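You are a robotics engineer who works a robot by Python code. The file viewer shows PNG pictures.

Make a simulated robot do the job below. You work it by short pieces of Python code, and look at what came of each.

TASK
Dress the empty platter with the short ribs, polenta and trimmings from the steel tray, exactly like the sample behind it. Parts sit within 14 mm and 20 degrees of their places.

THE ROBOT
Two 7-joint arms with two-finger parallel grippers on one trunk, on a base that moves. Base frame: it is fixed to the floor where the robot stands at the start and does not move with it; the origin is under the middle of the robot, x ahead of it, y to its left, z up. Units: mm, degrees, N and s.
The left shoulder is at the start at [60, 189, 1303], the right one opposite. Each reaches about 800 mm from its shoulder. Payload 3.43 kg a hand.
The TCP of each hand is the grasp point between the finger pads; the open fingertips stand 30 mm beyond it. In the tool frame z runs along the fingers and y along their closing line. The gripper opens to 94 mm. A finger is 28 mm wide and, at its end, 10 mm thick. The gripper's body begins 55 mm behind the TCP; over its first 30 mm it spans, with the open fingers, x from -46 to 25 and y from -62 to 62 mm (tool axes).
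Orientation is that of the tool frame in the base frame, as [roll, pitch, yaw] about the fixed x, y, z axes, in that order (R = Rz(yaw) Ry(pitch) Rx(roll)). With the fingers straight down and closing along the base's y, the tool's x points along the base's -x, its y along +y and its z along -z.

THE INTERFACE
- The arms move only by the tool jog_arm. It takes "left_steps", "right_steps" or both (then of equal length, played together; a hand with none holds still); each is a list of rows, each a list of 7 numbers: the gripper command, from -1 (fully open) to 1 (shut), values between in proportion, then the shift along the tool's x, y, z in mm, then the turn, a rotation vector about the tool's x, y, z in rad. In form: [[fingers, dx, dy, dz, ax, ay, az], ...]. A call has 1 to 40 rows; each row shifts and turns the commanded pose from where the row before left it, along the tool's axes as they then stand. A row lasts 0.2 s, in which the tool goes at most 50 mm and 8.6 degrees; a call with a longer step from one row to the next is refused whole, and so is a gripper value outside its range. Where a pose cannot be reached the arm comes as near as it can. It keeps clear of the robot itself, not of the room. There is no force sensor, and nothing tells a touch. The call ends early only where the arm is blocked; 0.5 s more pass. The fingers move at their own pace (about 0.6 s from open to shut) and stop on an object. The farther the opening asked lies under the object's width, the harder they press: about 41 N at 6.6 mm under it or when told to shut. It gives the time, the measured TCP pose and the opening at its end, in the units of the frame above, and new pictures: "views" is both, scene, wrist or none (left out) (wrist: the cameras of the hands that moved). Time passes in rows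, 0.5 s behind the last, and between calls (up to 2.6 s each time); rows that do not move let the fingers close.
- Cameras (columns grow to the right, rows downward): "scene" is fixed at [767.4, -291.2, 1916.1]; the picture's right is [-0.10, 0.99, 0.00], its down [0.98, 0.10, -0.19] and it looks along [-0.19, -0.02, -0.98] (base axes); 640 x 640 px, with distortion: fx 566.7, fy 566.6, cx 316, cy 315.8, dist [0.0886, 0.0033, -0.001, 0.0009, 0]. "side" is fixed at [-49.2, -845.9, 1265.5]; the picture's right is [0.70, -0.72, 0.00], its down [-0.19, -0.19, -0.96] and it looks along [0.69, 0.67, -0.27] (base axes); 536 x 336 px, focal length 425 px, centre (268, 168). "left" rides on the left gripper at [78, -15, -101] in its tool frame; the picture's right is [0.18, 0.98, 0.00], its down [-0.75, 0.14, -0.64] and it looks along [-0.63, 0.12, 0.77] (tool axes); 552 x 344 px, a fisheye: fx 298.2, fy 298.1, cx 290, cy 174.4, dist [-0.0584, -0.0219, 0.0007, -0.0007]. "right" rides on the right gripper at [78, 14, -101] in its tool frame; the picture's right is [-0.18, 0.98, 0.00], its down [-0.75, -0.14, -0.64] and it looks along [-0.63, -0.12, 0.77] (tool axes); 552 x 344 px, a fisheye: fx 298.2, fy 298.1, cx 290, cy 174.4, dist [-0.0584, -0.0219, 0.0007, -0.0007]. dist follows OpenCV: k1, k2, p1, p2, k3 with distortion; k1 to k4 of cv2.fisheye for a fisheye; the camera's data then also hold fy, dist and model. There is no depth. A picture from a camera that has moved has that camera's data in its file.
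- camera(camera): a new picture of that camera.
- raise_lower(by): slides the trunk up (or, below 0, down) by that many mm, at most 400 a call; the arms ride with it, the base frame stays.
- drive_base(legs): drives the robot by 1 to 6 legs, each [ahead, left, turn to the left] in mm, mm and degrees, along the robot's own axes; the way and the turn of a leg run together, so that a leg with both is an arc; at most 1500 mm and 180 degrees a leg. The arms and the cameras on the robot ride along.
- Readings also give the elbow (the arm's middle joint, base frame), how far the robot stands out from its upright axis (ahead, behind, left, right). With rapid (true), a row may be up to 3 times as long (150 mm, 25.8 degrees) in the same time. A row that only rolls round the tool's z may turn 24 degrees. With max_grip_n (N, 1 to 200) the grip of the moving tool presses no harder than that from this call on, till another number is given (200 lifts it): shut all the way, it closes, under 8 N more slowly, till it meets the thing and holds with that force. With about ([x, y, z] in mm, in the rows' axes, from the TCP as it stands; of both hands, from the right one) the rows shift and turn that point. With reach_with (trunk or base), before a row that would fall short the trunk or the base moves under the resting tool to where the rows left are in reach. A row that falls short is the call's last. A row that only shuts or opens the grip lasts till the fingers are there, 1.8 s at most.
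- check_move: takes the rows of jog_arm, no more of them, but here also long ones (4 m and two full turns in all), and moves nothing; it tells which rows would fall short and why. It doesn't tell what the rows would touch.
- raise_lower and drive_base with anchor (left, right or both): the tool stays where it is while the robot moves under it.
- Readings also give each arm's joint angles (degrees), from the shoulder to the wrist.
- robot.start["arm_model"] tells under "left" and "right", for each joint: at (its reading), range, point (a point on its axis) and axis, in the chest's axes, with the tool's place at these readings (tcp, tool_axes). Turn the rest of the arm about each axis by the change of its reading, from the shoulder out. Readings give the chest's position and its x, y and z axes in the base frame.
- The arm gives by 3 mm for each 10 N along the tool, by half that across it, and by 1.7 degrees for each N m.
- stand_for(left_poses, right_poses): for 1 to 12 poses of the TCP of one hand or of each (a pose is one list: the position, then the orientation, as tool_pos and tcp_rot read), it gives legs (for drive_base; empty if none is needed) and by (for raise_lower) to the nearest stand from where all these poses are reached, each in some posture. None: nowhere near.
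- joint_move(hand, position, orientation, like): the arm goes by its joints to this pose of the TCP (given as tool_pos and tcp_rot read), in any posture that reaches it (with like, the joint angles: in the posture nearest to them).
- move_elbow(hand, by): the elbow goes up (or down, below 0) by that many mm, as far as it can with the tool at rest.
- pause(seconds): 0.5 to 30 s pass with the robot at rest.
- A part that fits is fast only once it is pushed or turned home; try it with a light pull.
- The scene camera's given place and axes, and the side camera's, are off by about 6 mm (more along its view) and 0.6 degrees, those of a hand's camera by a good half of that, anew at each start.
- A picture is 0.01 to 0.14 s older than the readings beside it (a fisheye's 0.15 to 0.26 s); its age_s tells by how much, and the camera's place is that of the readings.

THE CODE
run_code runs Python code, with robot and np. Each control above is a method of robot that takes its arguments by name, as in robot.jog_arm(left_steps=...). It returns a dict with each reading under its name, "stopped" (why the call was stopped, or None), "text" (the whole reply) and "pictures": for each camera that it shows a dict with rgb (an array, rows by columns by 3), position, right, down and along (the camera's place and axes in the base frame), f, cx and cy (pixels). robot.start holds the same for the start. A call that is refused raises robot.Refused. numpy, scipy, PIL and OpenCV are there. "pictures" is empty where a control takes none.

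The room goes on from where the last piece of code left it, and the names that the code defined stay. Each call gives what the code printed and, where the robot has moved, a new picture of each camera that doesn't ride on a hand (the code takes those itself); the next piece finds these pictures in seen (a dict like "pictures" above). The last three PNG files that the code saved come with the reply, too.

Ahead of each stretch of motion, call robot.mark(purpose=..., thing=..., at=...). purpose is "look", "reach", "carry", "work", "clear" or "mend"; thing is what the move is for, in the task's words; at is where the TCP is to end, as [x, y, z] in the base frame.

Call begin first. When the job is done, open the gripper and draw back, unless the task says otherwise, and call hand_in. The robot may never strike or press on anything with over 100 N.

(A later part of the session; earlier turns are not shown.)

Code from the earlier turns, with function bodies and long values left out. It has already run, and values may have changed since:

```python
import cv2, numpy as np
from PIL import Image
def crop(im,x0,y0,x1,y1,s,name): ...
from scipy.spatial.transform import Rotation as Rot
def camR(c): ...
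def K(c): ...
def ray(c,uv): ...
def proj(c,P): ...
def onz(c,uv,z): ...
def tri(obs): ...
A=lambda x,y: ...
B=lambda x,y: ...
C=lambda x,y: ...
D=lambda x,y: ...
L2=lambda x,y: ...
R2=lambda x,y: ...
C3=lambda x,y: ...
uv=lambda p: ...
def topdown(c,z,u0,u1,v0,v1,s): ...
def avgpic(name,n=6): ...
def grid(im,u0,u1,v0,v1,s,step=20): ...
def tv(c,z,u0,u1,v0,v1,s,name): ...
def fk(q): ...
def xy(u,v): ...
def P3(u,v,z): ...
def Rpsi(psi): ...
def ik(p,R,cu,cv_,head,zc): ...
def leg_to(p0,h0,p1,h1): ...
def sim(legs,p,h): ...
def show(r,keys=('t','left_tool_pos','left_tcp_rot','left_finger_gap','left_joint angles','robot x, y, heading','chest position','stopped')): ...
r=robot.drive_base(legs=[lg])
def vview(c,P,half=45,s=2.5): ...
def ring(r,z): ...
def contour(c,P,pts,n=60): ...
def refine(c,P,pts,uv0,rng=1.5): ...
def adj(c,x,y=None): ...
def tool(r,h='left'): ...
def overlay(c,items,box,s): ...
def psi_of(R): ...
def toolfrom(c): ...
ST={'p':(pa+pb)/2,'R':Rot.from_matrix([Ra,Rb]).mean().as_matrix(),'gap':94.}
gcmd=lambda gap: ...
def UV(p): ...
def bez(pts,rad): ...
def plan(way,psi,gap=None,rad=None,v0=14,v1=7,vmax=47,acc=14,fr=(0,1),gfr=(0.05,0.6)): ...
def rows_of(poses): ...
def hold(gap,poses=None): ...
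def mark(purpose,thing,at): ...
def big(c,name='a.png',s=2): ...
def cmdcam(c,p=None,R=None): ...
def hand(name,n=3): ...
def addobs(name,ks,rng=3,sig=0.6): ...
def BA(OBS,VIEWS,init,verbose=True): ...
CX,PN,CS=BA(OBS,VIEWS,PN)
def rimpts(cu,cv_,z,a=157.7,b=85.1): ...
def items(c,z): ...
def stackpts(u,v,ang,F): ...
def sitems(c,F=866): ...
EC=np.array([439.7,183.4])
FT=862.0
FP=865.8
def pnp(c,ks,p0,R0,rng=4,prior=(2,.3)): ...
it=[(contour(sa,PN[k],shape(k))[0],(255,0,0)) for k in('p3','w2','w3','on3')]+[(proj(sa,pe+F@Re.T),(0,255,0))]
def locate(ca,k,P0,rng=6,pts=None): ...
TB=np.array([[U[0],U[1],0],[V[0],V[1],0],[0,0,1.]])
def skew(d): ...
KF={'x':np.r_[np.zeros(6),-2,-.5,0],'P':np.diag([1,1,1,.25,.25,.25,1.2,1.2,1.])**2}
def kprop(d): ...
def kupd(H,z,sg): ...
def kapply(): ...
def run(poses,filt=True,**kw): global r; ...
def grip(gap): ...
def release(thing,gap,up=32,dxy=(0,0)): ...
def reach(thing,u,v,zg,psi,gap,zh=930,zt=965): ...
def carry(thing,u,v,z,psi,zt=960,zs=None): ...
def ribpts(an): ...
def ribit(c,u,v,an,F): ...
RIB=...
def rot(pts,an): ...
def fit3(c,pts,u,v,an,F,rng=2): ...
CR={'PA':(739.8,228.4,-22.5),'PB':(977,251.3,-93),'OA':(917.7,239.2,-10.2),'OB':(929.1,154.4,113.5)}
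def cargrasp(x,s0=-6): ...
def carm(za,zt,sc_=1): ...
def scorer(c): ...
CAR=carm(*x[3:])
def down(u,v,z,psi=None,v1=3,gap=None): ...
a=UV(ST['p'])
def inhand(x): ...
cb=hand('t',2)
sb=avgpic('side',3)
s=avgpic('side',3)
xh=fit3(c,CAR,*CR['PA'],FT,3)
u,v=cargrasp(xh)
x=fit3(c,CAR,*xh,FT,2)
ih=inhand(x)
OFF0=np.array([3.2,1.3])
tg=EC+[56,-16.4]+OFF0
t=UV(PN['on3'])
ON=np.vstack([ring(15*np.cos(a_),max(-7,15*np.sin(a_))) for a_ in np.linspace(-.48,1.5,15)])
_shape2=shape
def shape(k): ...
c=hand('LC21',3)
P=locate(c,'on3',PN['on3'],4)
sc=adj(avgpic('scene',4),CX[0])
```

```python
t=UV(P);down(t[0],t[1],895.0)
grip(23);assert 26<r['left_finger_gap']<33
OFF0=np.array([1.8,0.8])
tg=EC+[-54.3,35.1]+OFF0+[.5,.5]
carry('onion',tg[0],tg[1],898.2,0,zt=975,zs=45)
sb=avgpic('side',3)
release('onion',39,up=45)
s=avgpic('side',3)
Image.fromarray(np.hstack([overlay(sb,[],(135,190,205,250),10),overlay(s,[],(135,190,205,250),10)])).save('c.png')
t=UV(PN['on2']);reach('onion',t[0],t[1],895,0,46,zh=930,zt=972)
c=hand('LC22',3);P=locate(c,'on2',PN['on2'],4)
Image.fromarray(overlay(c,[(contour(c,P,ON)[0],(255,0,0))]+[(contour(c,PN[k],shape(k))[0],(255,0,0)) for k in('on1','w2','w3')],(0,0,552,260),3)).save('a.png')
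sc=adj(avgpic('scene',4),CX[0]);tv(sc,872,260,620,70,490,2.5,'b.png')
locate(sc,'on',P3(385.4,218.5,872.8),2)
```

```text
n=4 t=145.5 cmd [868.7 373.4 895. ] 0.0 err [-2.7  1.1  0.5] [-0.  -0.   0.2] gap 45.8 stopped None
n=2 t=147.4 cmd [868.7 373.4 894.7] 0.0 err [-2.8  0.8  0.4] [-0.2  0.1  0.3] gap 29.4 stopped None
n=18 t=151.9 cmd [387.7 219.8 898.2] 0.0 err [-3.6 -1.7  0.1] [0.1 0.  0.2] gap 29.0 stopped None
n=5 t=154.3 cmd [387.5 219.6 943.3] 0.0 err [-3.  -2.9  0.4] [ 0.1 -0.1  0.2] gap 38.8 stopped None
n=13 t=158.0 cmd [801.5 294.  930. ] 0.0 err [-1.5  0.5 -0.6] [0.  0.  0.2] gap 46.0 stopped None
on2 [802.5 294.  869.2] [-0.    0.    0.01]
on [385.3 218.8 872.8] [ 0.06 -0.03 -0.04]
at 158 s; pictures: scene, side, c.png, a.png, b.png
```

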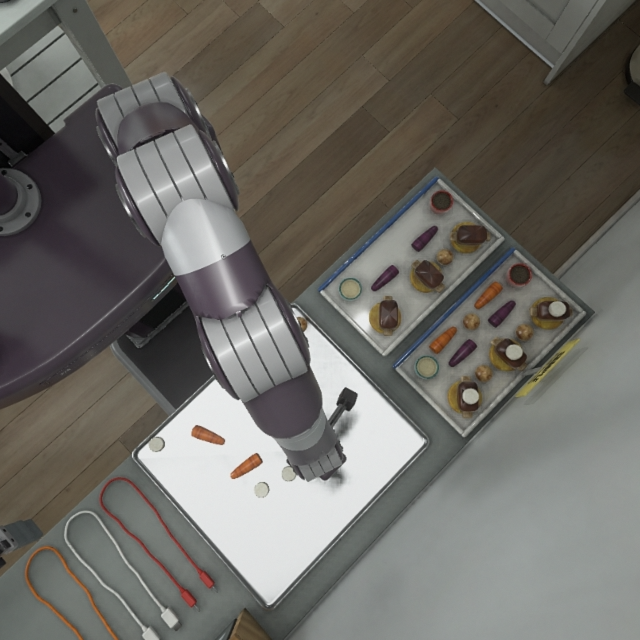

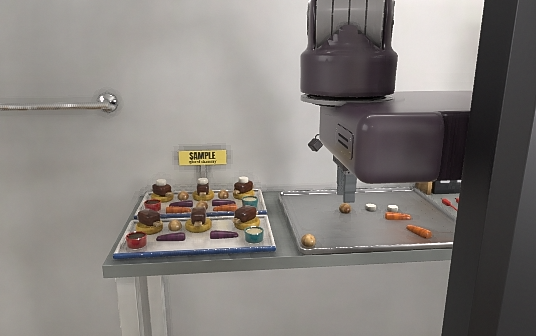

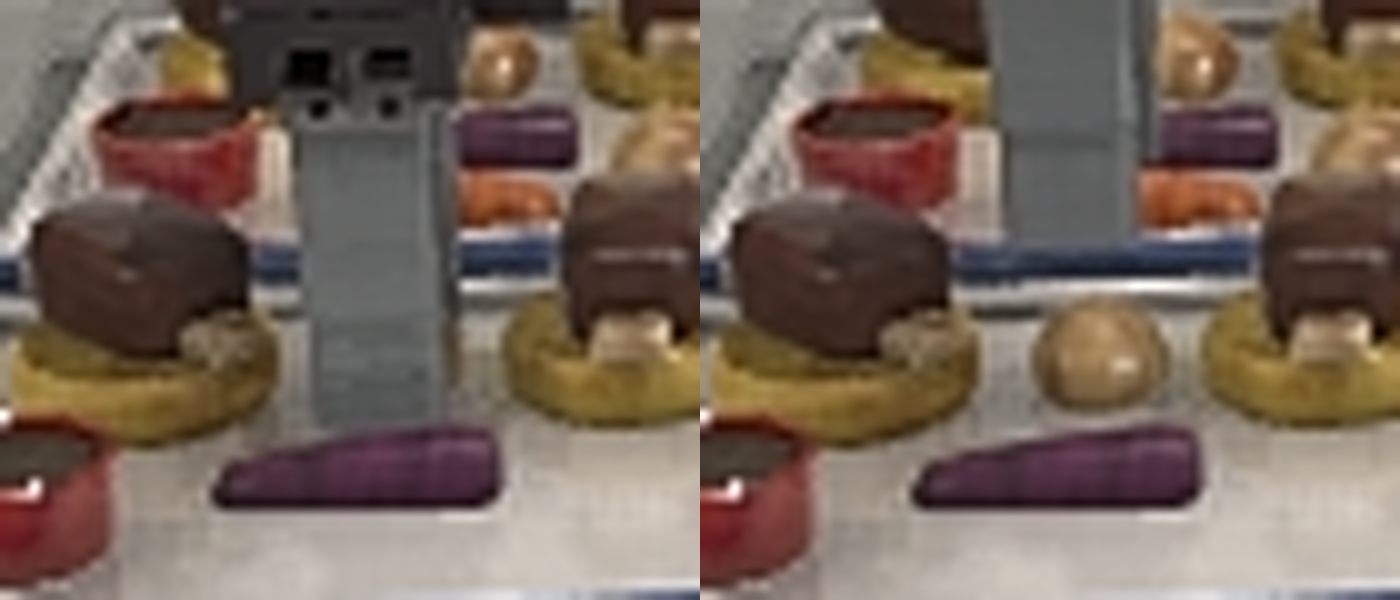

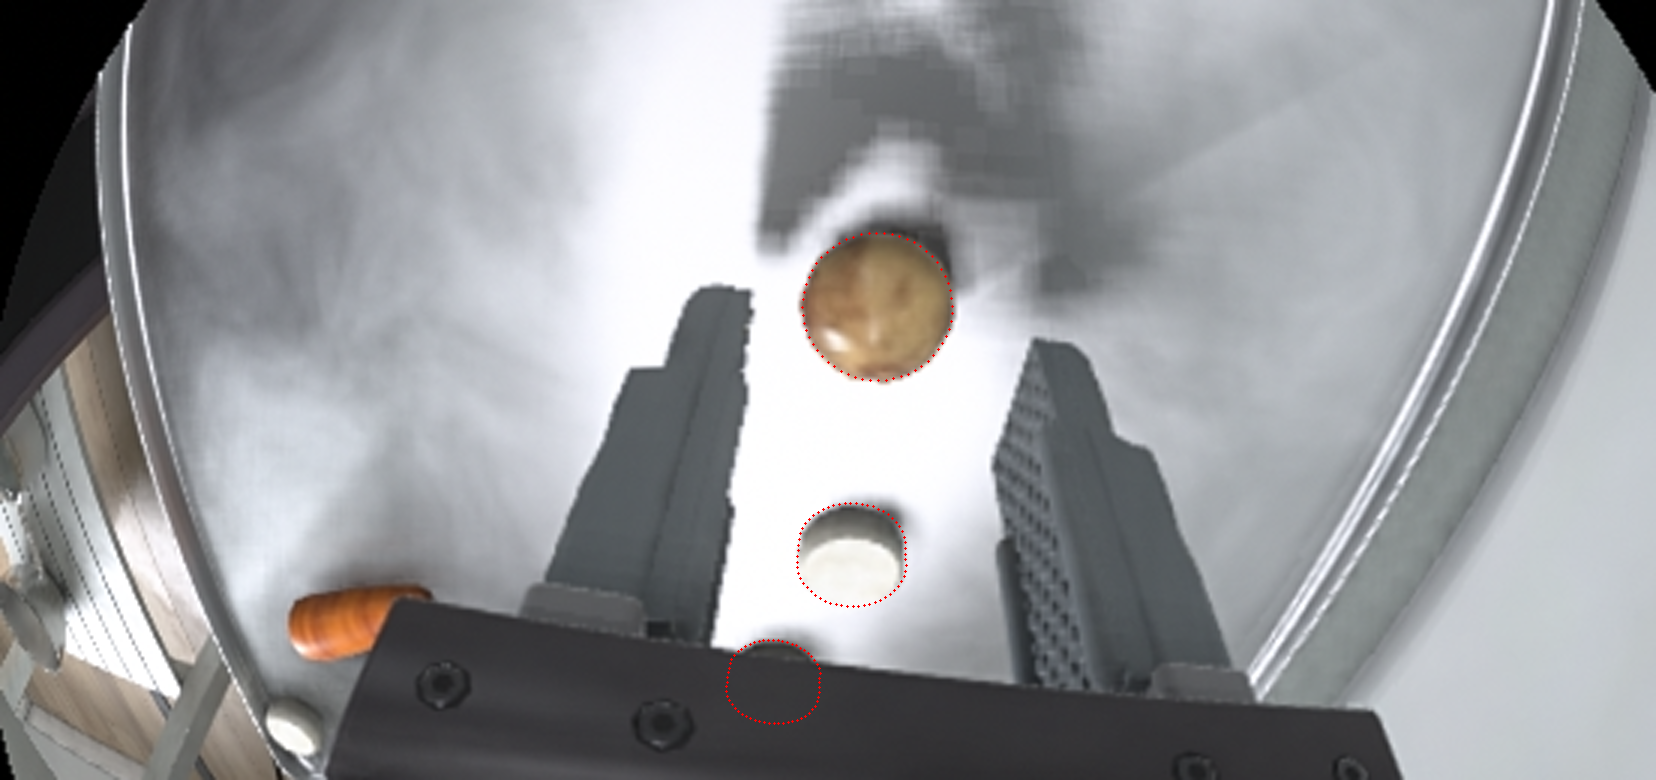

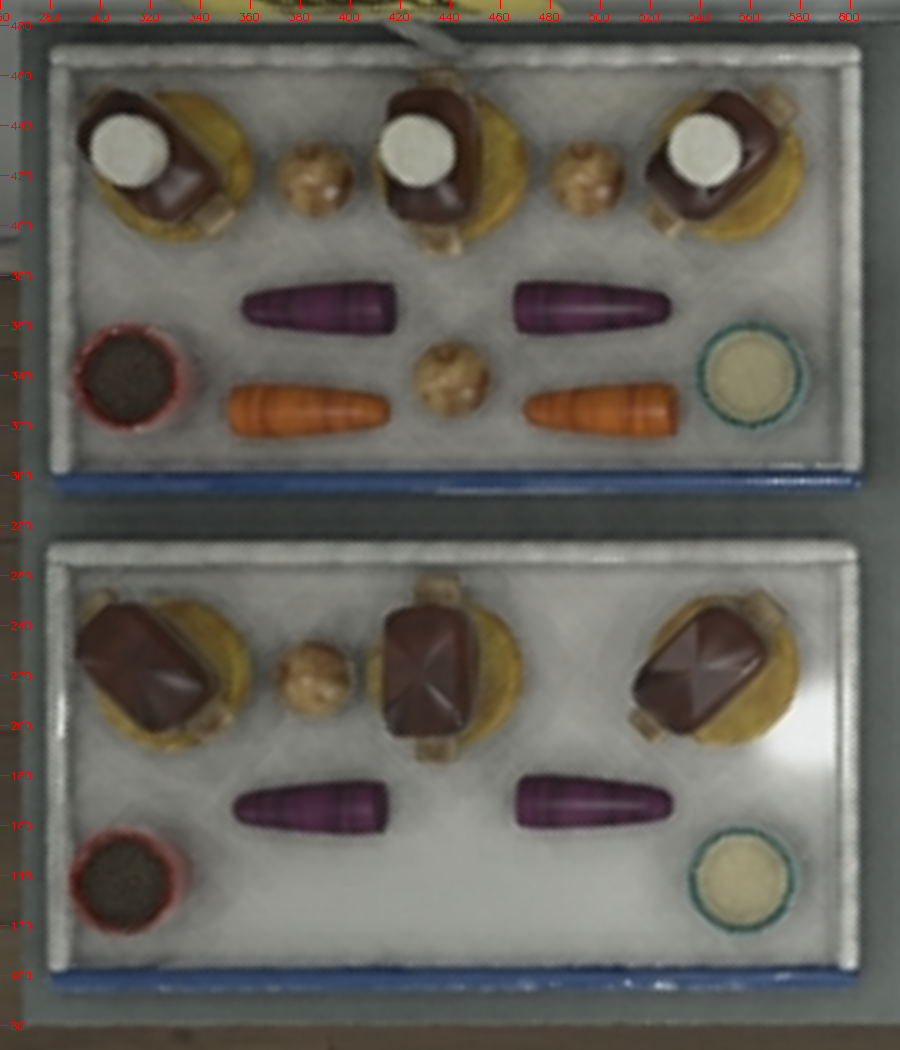

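```python
t=UV(P);down(t[0],t[1],894.8)
grip(23);assert 26<r['left_finger_gap']<33
tg=EC+[54.3,35.1]+[0.8,.8]
carry('onion',tg[0],tg[1],898.1,0,zt=975,zs=45)
release('onion',39,up=45)
t=UV(PN['on1']);reach('onion',t[0]+2,t[1]+1,895,0,41,zh=930,zt=970)
c=hand('LC23',3);P=locate(c,'on1',PN['on1'],4);a=UV(ST['p']);t=UV(P)
F=np.array([P3(t[0]+2+x,t[1]+1+y,864.5) for x in np.linspace(-14,14,9) for y in(-30.5,-20.5,20.5,30.5)])
Image.fromarray(overlay(c,[(contour(c,P,ON)[0],(255,0,0)),(proj(c,F),(0,255,0))],(150,0,450,200),5)).save('a.png')
sc=adj(avgpic('scene',4),CX[0]);tv(sc,872,260,620,70,490,2.5,'b.png')
```

```text
n=4 t=159.2 cmd [802.5 294.  894.8] 0.0 err [-2.  -0.6 -0.9] [0.  0.  0.2] gap 46.0 stopped None
n=2 t=161.1 cmd [802.5 294.  894.5] 0.0 err [-1.9 -0.3 -0.9] [-0.1  0.1  0.2] gap 29.5 stopped None
n=14 t=164.3 cmd [494.8 219.3 898.1] 0.0 err [-1.2 -1.9 -0.4] [-0.1 -0.   0.3] gap 29.5 stopped None
n=5 t=166.6 cmd [494.9 219.1 943.1] 0.0 err [-3.4 -0.4 -0.5] [-0.2 -0.   0.3] gap 38.3 stopped None
n=9 t=168.9 cmd [674.9 121.8 930. ] 0.0 err [-1.7 -0.3  0.9] [-0.2  0.1  0.2] gap 40.8 stopped None
on1 [675.9 121.2 869. ] [-0.03  0.01  0.01]
at 169 s; pictures: scene, side, a.png, b.png
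```

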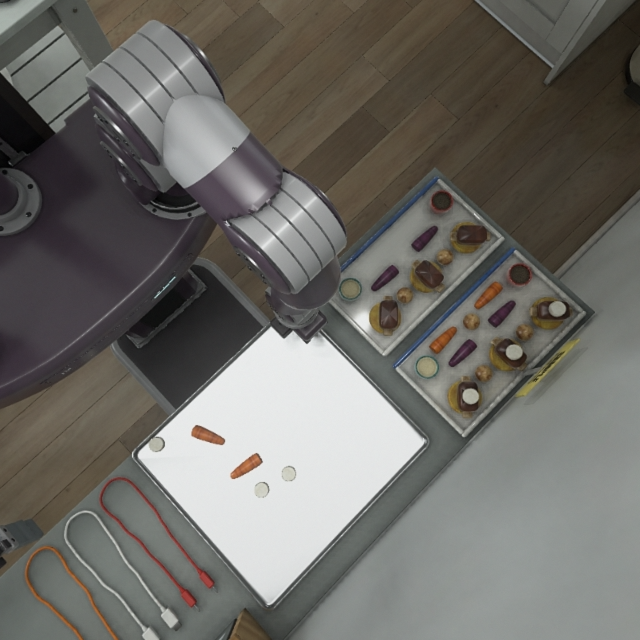

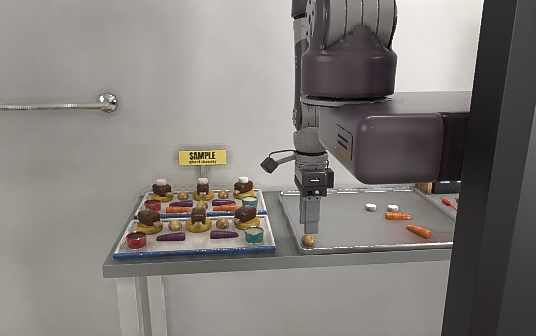

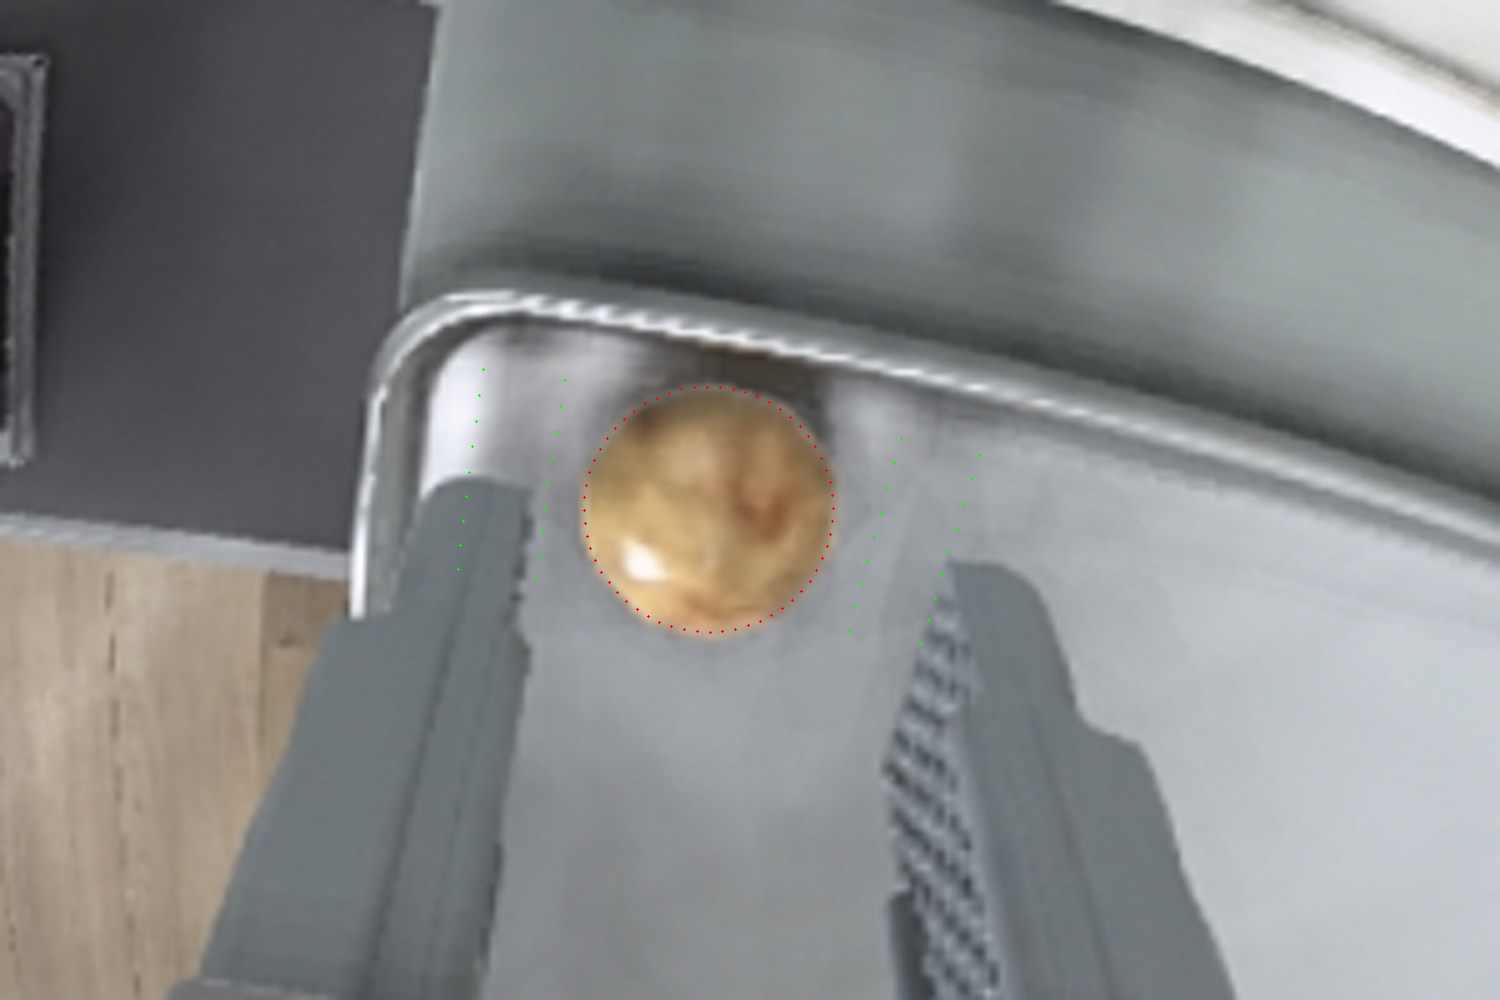

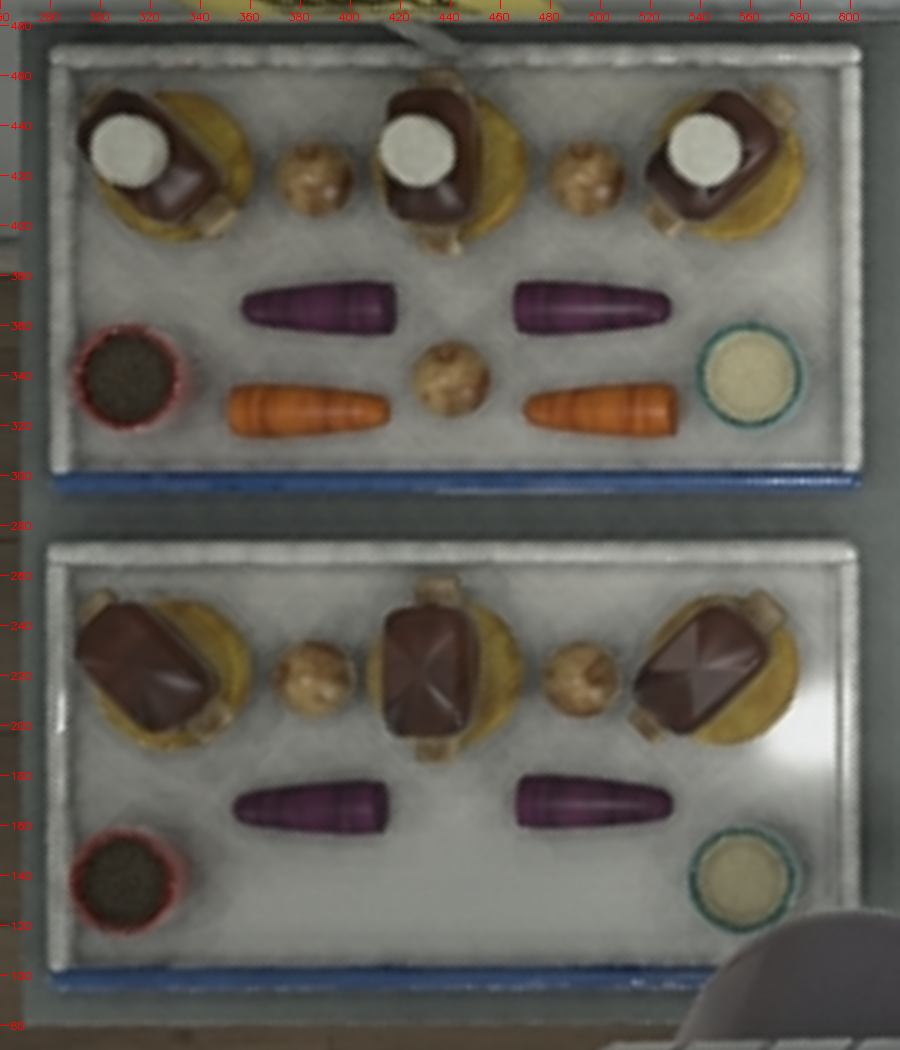

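```python
down(t[0]+1.5,t[1]+.5,895)
grip(23);assert 26<r['left_finger_gap']<33
tg=EC+[0,-45]+[1.5+1.5,1]
carry('onion',tg[0],tg[1],898.6,0,zt=955,zs=28)
release('onion',39,up=34)
u,v=cargrasp(CR['OA']);reach('orange carrot',u,v,893.6,CR['OA'][2],34,zh=928,zt=968)
c=hand('LC24',3);xh=fit3(c,CAR,*CR['OA'],FT,3);print(xh.round(1),CR['OA'].round(1))
Image.fromarray(overlay(c,[(contour(c,P3(xh[0],xh[1],FT),rot(CAR,xh[2]))[0],(255,0,0))]+[(contour(c,PN[k],shape(k))[0],(255,0,0)) for k in('w1','w2','w3')],(0,0,552,260),3)).save('a.png')
sc=adj(avgpic('scene',4),CX[0]);tv(sc,872,260,620,70,490,2.5,'b.png')
locate(sc,'on',P3(439.7,138.4,872.8),2)
```

```text
n=4 t=169.9 cmd [677.4 121.7 895. ] 0.0 err [-1.7 -1.   0.2] [-0.2  0.1  0.2] gap 40.8 stopped None
n=2 t=171.4 cmd [677.4 121.7 894.7] 0.0 err [-1.3 -1.2 -0.5] [ 0.  -0.1  0.3] gap 29.6 stopped None
n=11 t=173.9 cmd [442.7 139.4 898.6] 0.0 err [-0.1 -2.3  0.4] [-0.2 -0.2 -0.2] gap 29.6 stopped None
n=5 t=175.6 cmd [442.9 139.2 932.7] -0.0 err [-1.7 -2.   0. ] [ 0.1  0.2 -0.2] gap 38.5 stopped None
n=15 t=179.8 cmd [912.2 240.  928. ] -10.4 err [-1.1  0.6 -1.2] [-0.1  0.1 -0.2] gap 35.6 stopped None
[919.5 238.  -10.5] [918.1 239.  -10.4]
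on [439.2 138.5 872.8] [ 0.05 -0.05 -0.01]
at 180 s; pictures: scene, side, a.png, b.png
```

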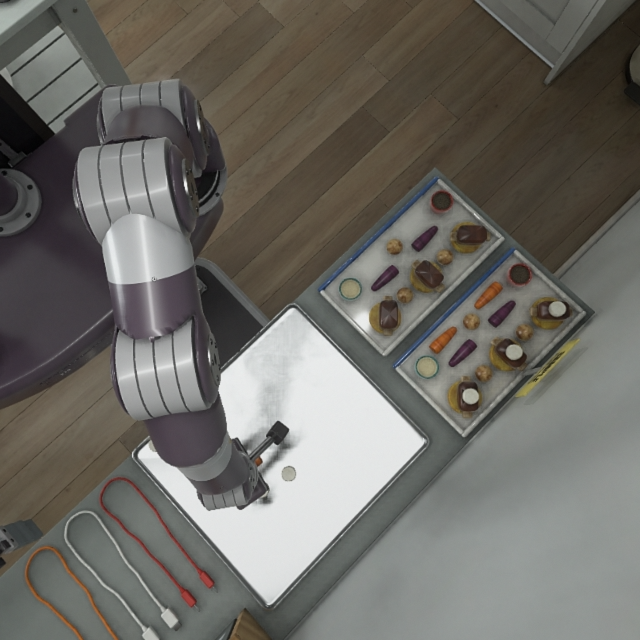

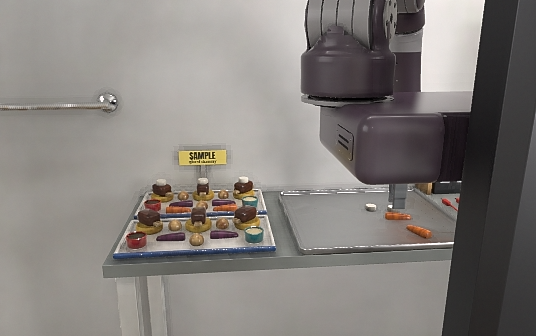

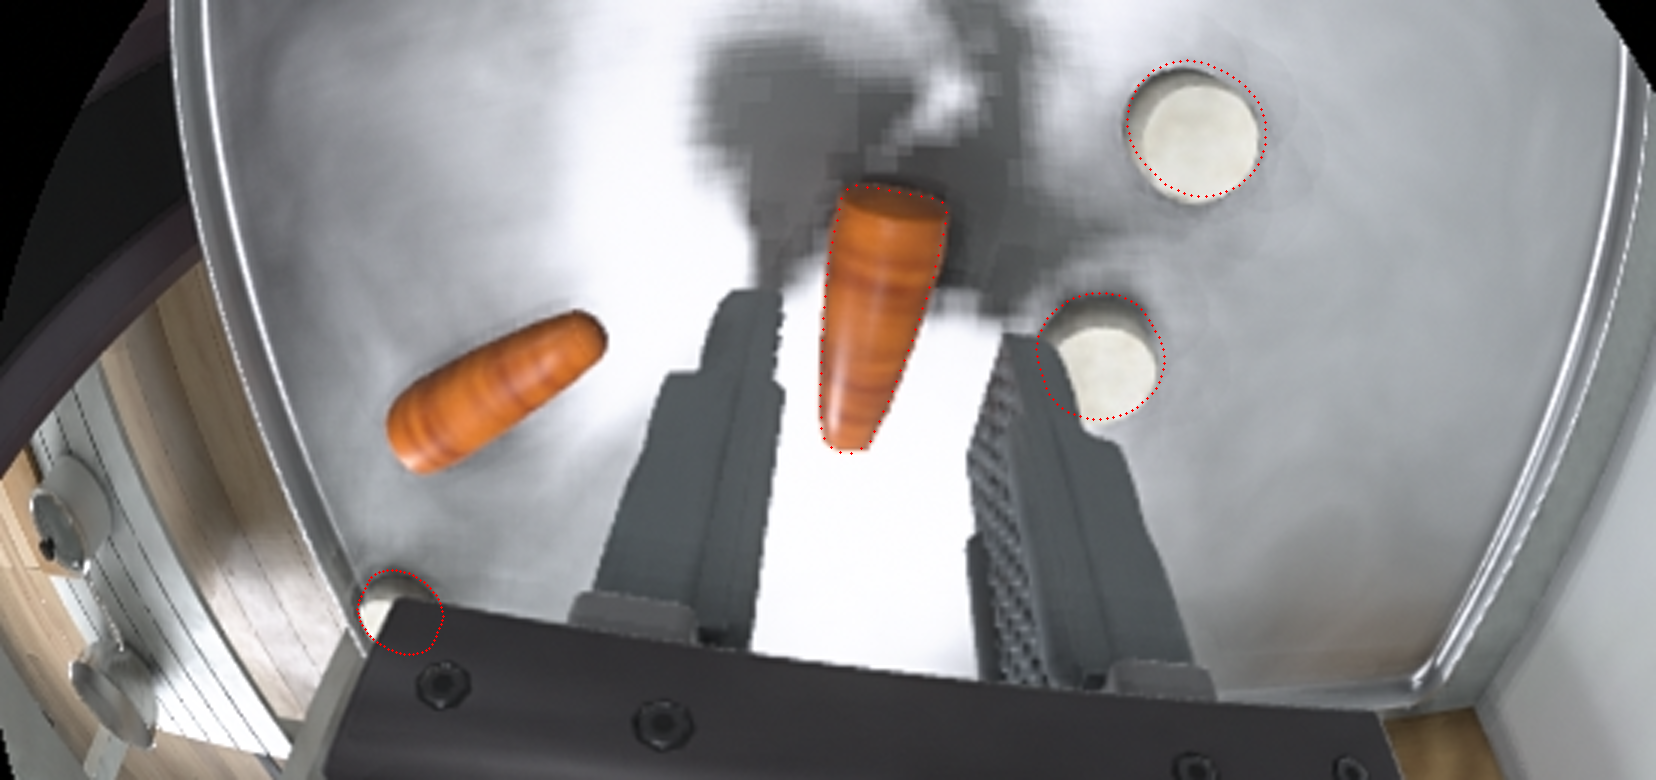

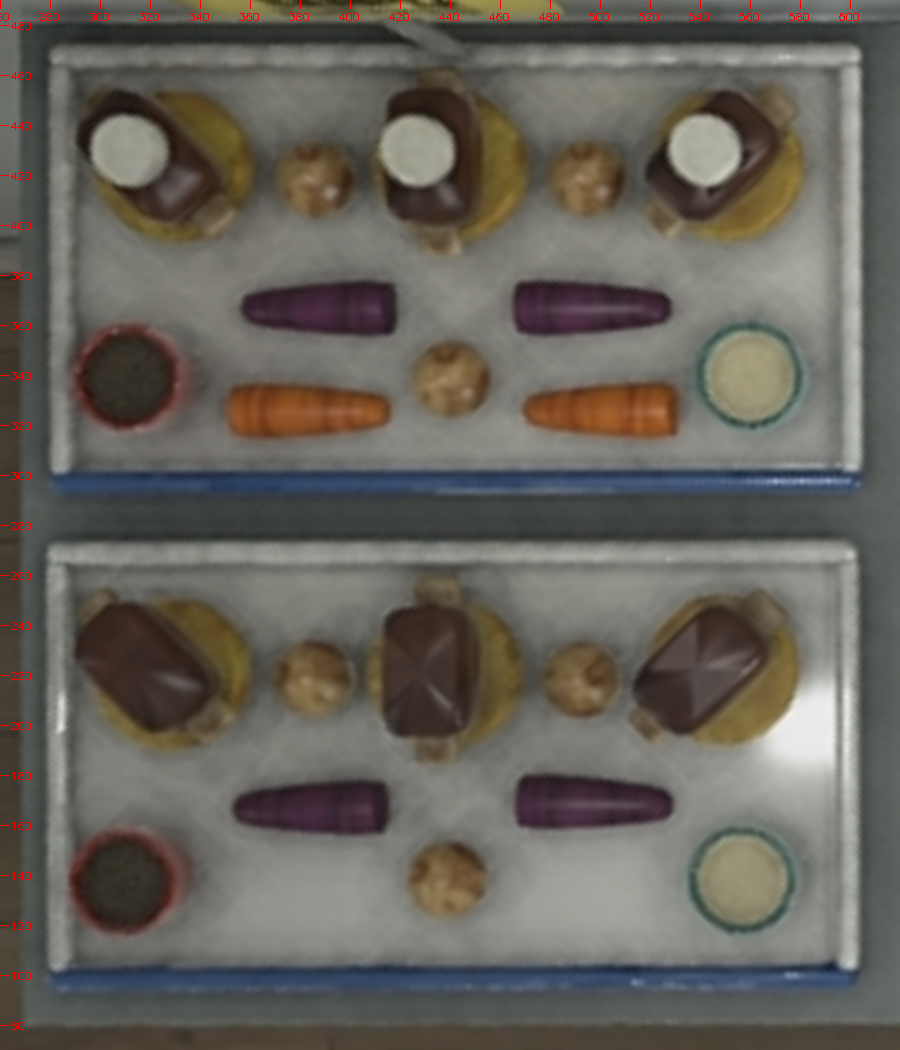

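```python
u,v=cargrasp(xh);down(u,v,894.2)
grip(14);assert 17<r['left_finger_gap']<24
c=hand('t',2);x=fit3(c,CAR,*xh,FT,2);ih=inhand(x);print(ih.round(1))
tg=EC+[-57,-57.5+3]+[2.3,1.3]
carry('orange carrot',tg[0]-ih[0],tg[1],897.6,0,zt=965,zs=32)
cb=hand('t',2)
release('orange carrot',28,up=34)
c=hand('t',2)
Image.fromarray(np.vstack([overlay(cb,[],(100,20,500,240),3),overlay(c,[],(100,20,500,240),3)])).save('c.png')
u,v=cargrasp(CR['OB']);reach('orange carrot',u,v,893.6,CR['OB'][2]-180,36,zh=928,zt=962)
c=hand('LC25',3);xh=fit3(c,CAR,*CR['OB'],FT,3);print(xh.round(1),CR['OB'].round(1))
Image.fromarray(overlay(c,[(contour(c,P3(xh[0],xh[1],FT),rot(CAR,xh[2]))[0],(255,0,0))]+[(contour(c,PN[k],shape(k))[0],(255,0,0)) for k in('w1',)],(0,0,552,260),3)).save('a.png')
sc=adj(avgpic('scene',4),CX[0]);tv(sc,872,260,620,70,490,2.5,'b.png')
print(fit3(sc,CAR,382.7,128.9,0,FP).round(1))
```

```text
n=4 t=181.4 cmd [913.6 239.  894.2] -10.4 err [ 0.4 -0.1  0. ] [-0.1  0.1 -0.2] gap 35.4 stopped None
n=2 t=183.0 cmd [913.6 239.  893.9] -10.4 err [ 0.1 -0.3  0.2] [-0.1  0.1 -0.1] gap 21.3 stopped None
[4.8 0.4 1.6]
n=18 t=187.0 cmd [380.2 130.2 897.6] 0.0 err [-2.  -4.4  1.1] [-0.   0.3  0.2] gap 21.2 stopped None
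n=5 t=188.7 cmd [380.2 129.7 931.8] 0.0 err [-2.1 -2.9 -0.9] [-0.   0.3  0.2] gap 28.4 stopped None
n=16 t=193.0 cmd [931.5 148.1 928. ] -65.6 err [-3.1  1.1 -0.3] [-0.2  0.1  0.3] gap 36.3 stopped None
[931.1 152.9 114.7] [929.  153.6 114.4]
[383.5 126.8   0.7]
at 193 s; pictures: scene, side, c.png, a.png, b.png
```

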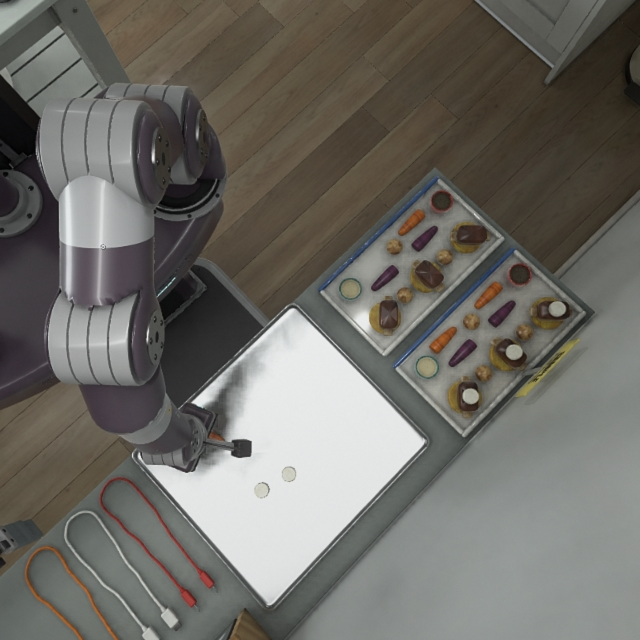

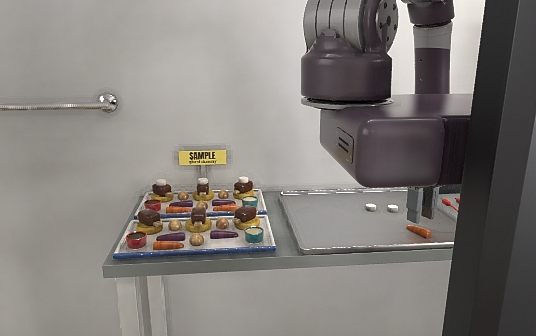

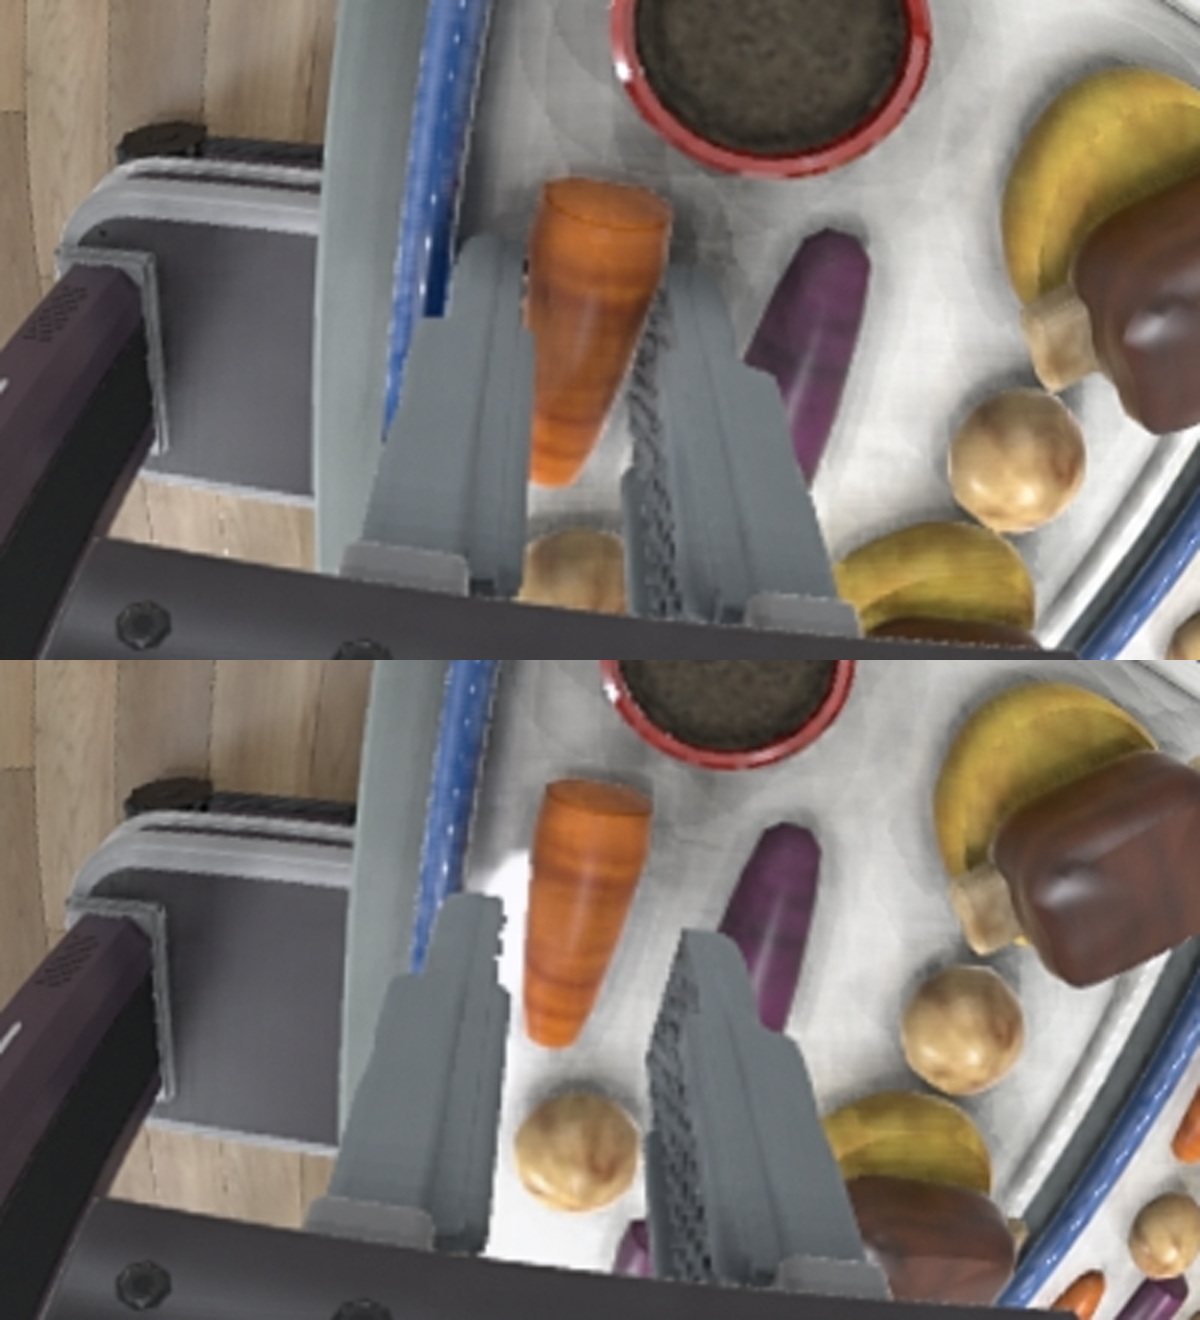

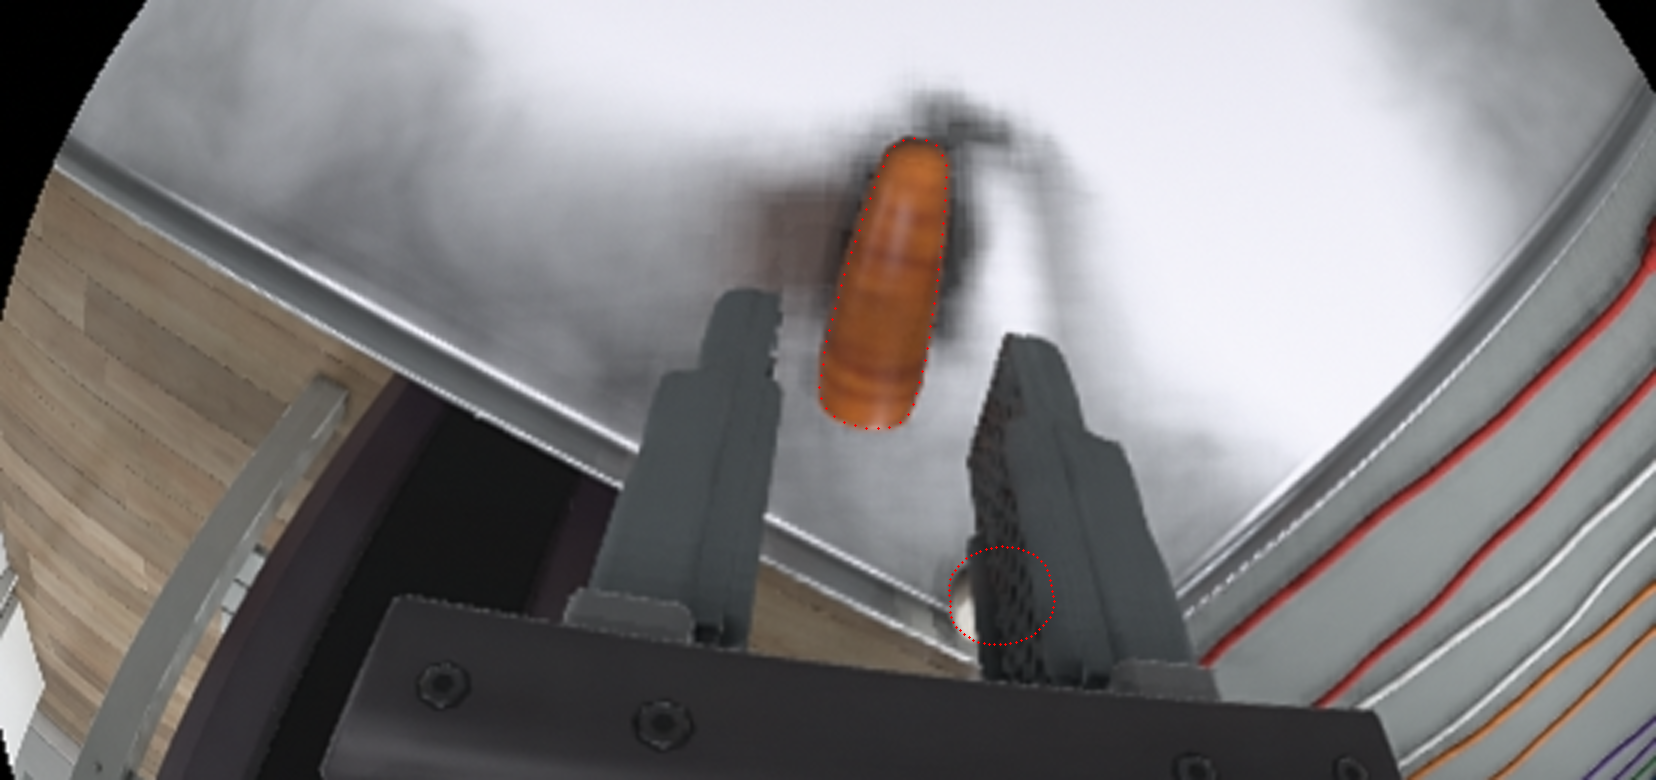

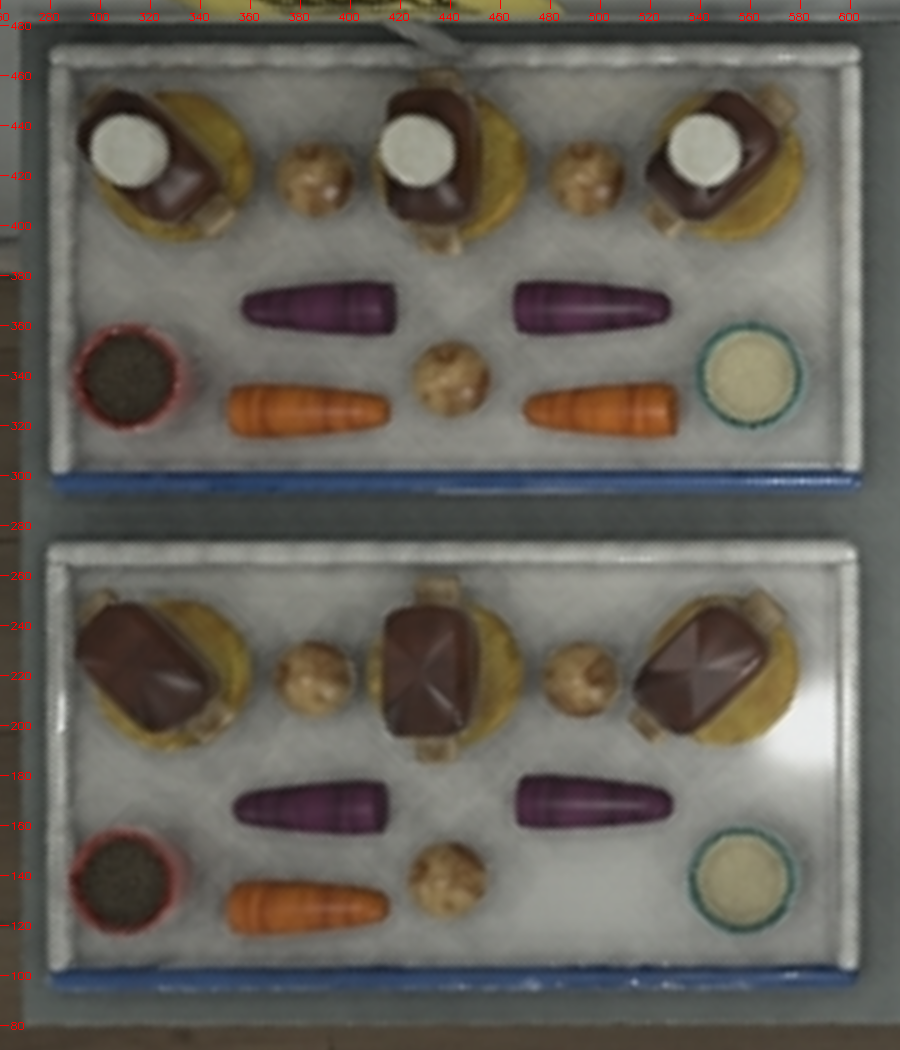

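```python
u,v=cargrasp(xh);down(u,v,894.0)
grip(14);assert 17<r['left_finger_gap']<24
c=hand('t',2);x=fit3(c,CAR,*xh,FT,2);ih=inhand(x);print(ih.round(1))
tg=EC+[57.3,-57.5+3]+[1.5,1.8]
carry('orange carrot',tg[0]-ih[0],tg[1],897.5,0,zt=958,zs=28)
release('orange carrot',28,up=34)
t=UV(PN['w2']);reach('white round',t[0],t[1],894,0,44,zh=928,zt=968)
c=hand('LC26',3);P=locate(c,'w2',PN['w2'],4)
Image.fromarray(overlay(c,[(contour(c,P,shape('w'))[0],(255,0,0))]+[(contour(c,PN[k],shape(k))[0],(255,0,0)) for k in('w1','w3')],(0,0,552,260),3)).save('a.png')
sc=adj(avgpic('scene',6),CX[0]);tv(sc,872,260,620,70,490,2.5,'b.png')
print(fit3(sc,CAR,497,128.9,180,FP).round(1))
RP={};it=[]
for k,(u,v,an) in {'L':(329,223,135),'M':(439.5,222.5,90),'R':(546,223,45)}.items():
    RP[k]=fit3(sc,RIB,u,v,an,881,2);print(k,RP[k].round(1));it+=ribit(sc,*RP[k],881)
Image.fromarray(overlay(sc,it,(355,205,505,350),8)).save('c.png')
```

```text
n=4 t=194.0 cmd [933.6 147.4 894. ] -65.6 err [-2.6  1.   0.5] [-0.2  0.1  0.3] gap 36.2 stopped None
n=2 t=195.7 cmd [933.6 147.4 893.7] -65.6 err [-2.9  1.2  0.7] [-0.   0.   0.2] gap 21.6 stopped None
[ -5.8  -0.4 181.1]
n=16 t=199.2 cmd [504.3 130.7 897.5] 0.0 err [-3.6  1.4  0.4] [-0.   0.5  0.1] gap 21.5 stopped None
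n=5 t=200.1 cmd [504.1 130.9 931.6] 0.0 err [ -2.2   1.9 -34.1] [-0.   0.2  0.1] gap 30.3 stopped stopped in row 1 (left hand): the arm was blocked; the commanded pose is now the measured one
t: 200.1
left_tool_pos: [469.8, -220.8, 897.5]
left_tcp_rot: [-180.0, -0.2, 140.1]
left_finger_gap: 30.3
left_joint angles: [37.7, 27.6, 76.8, 68.5, -1.4, 7.0, -126.0]
left_elbow: [468.6, -290.8, 1367.9]
right_tool_pos: [975.5, -676.9, 1139.9]
right_tcp_rot: [-180.0, 0.0, -130.3]
right_finger_gap: 94.0
right_joint angles: [31.8, 11.3, 10.7, 139.4, 0.0, 18.7, -31.8]
right_elbow: [861.2, -715.0, 1589.6]
left joints allow a turn about the tool's z of: [200.0, -300.0]
trunk travel left (down, up): [-873.0, 117.0]
robot x, y, heading: [563.1, -676.0, 49.5]
stands out: [338.0, 260.0, 469.0, 378.0]
chest position: [562.1, -675.4, 1301.3]
chest axes: [[0.6467, 0.7627, -0.001], [-0.7627, 0.6467, -0.0003], [0.0004, 0.001, 1.0]]
stopped in row 1 (left hand): the arm was blocked; the commanded pose is now the measured one
Traceback (most recent call last):
  File "code43", line 7, in <module>
    release('orange carrot',28,up=34)
    ~~~~~~~^^^^^^^^^^^^^^^^^^^^^^^^^^
  File "code27", line 4, in release
    ps=hold(gap);ps+=hold(gap,ps);ST['gap']=gap;ps+=plan([(a[0]+dxy[0],a[1]+dxy[1],a[2]+up)],ST['psi'],v0=8,v1=16);run(ps)
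                                                                                                                   ~~~^^^^
  File "code24", line 27, in run
    if r['stopped']: print(r['text']);raise RuntimeError('stopped')
                                      ^^^^^^^^^^^^^^^^^^^^^^^^^^^^^
RuntimeError: stopped
at 200 s; pictures: scene, side
```

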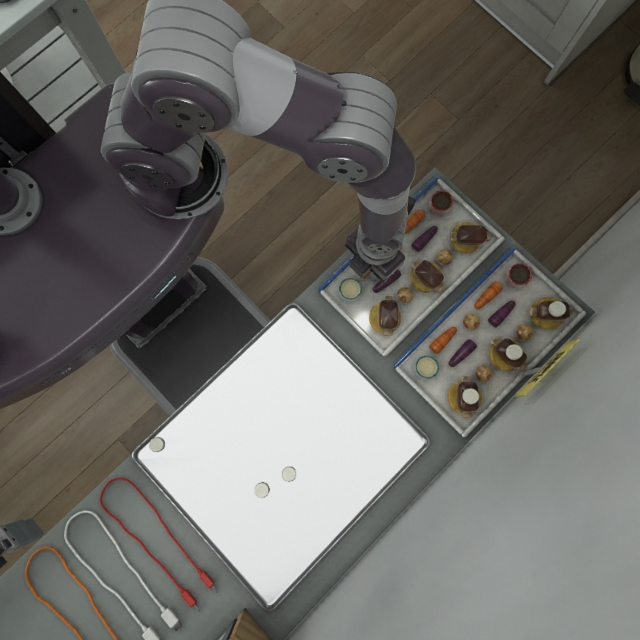

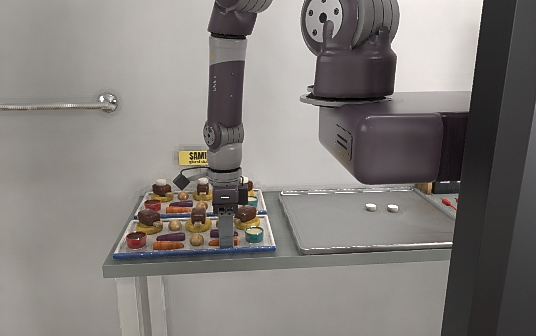

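```python
raw=avgpic('left',3);pm,Rm=tool(r);pc_,Rc_=toolfrom(raw)
print(UV(pm).round(1),UV(pc_).round(1),TB@np.degrees(Rot.from_matrix(Rc_@ST['R'].T).as_rotvec()),KF['x'].round(2))
big(raw,'a.png',3)
s=avgpic('side',6);Image.fromarray(overlay(s,[],(190,200,280,262),14)).save('c.png')
sc=adj(avgpic('scene',6),CX[0]);tv(sc,872,260,620,70,490,2.5,'b.png')
```

```text
[501.8 132.8 897.5] [500.9 134.  897. ] [-0.11394373  0.2082463   0.10543904] [ 0.    0.    0.    0.    0.    0.   -1.9  -0.62 -0.36]
at 200 s; pictures: a.png, c.png, b.png
```

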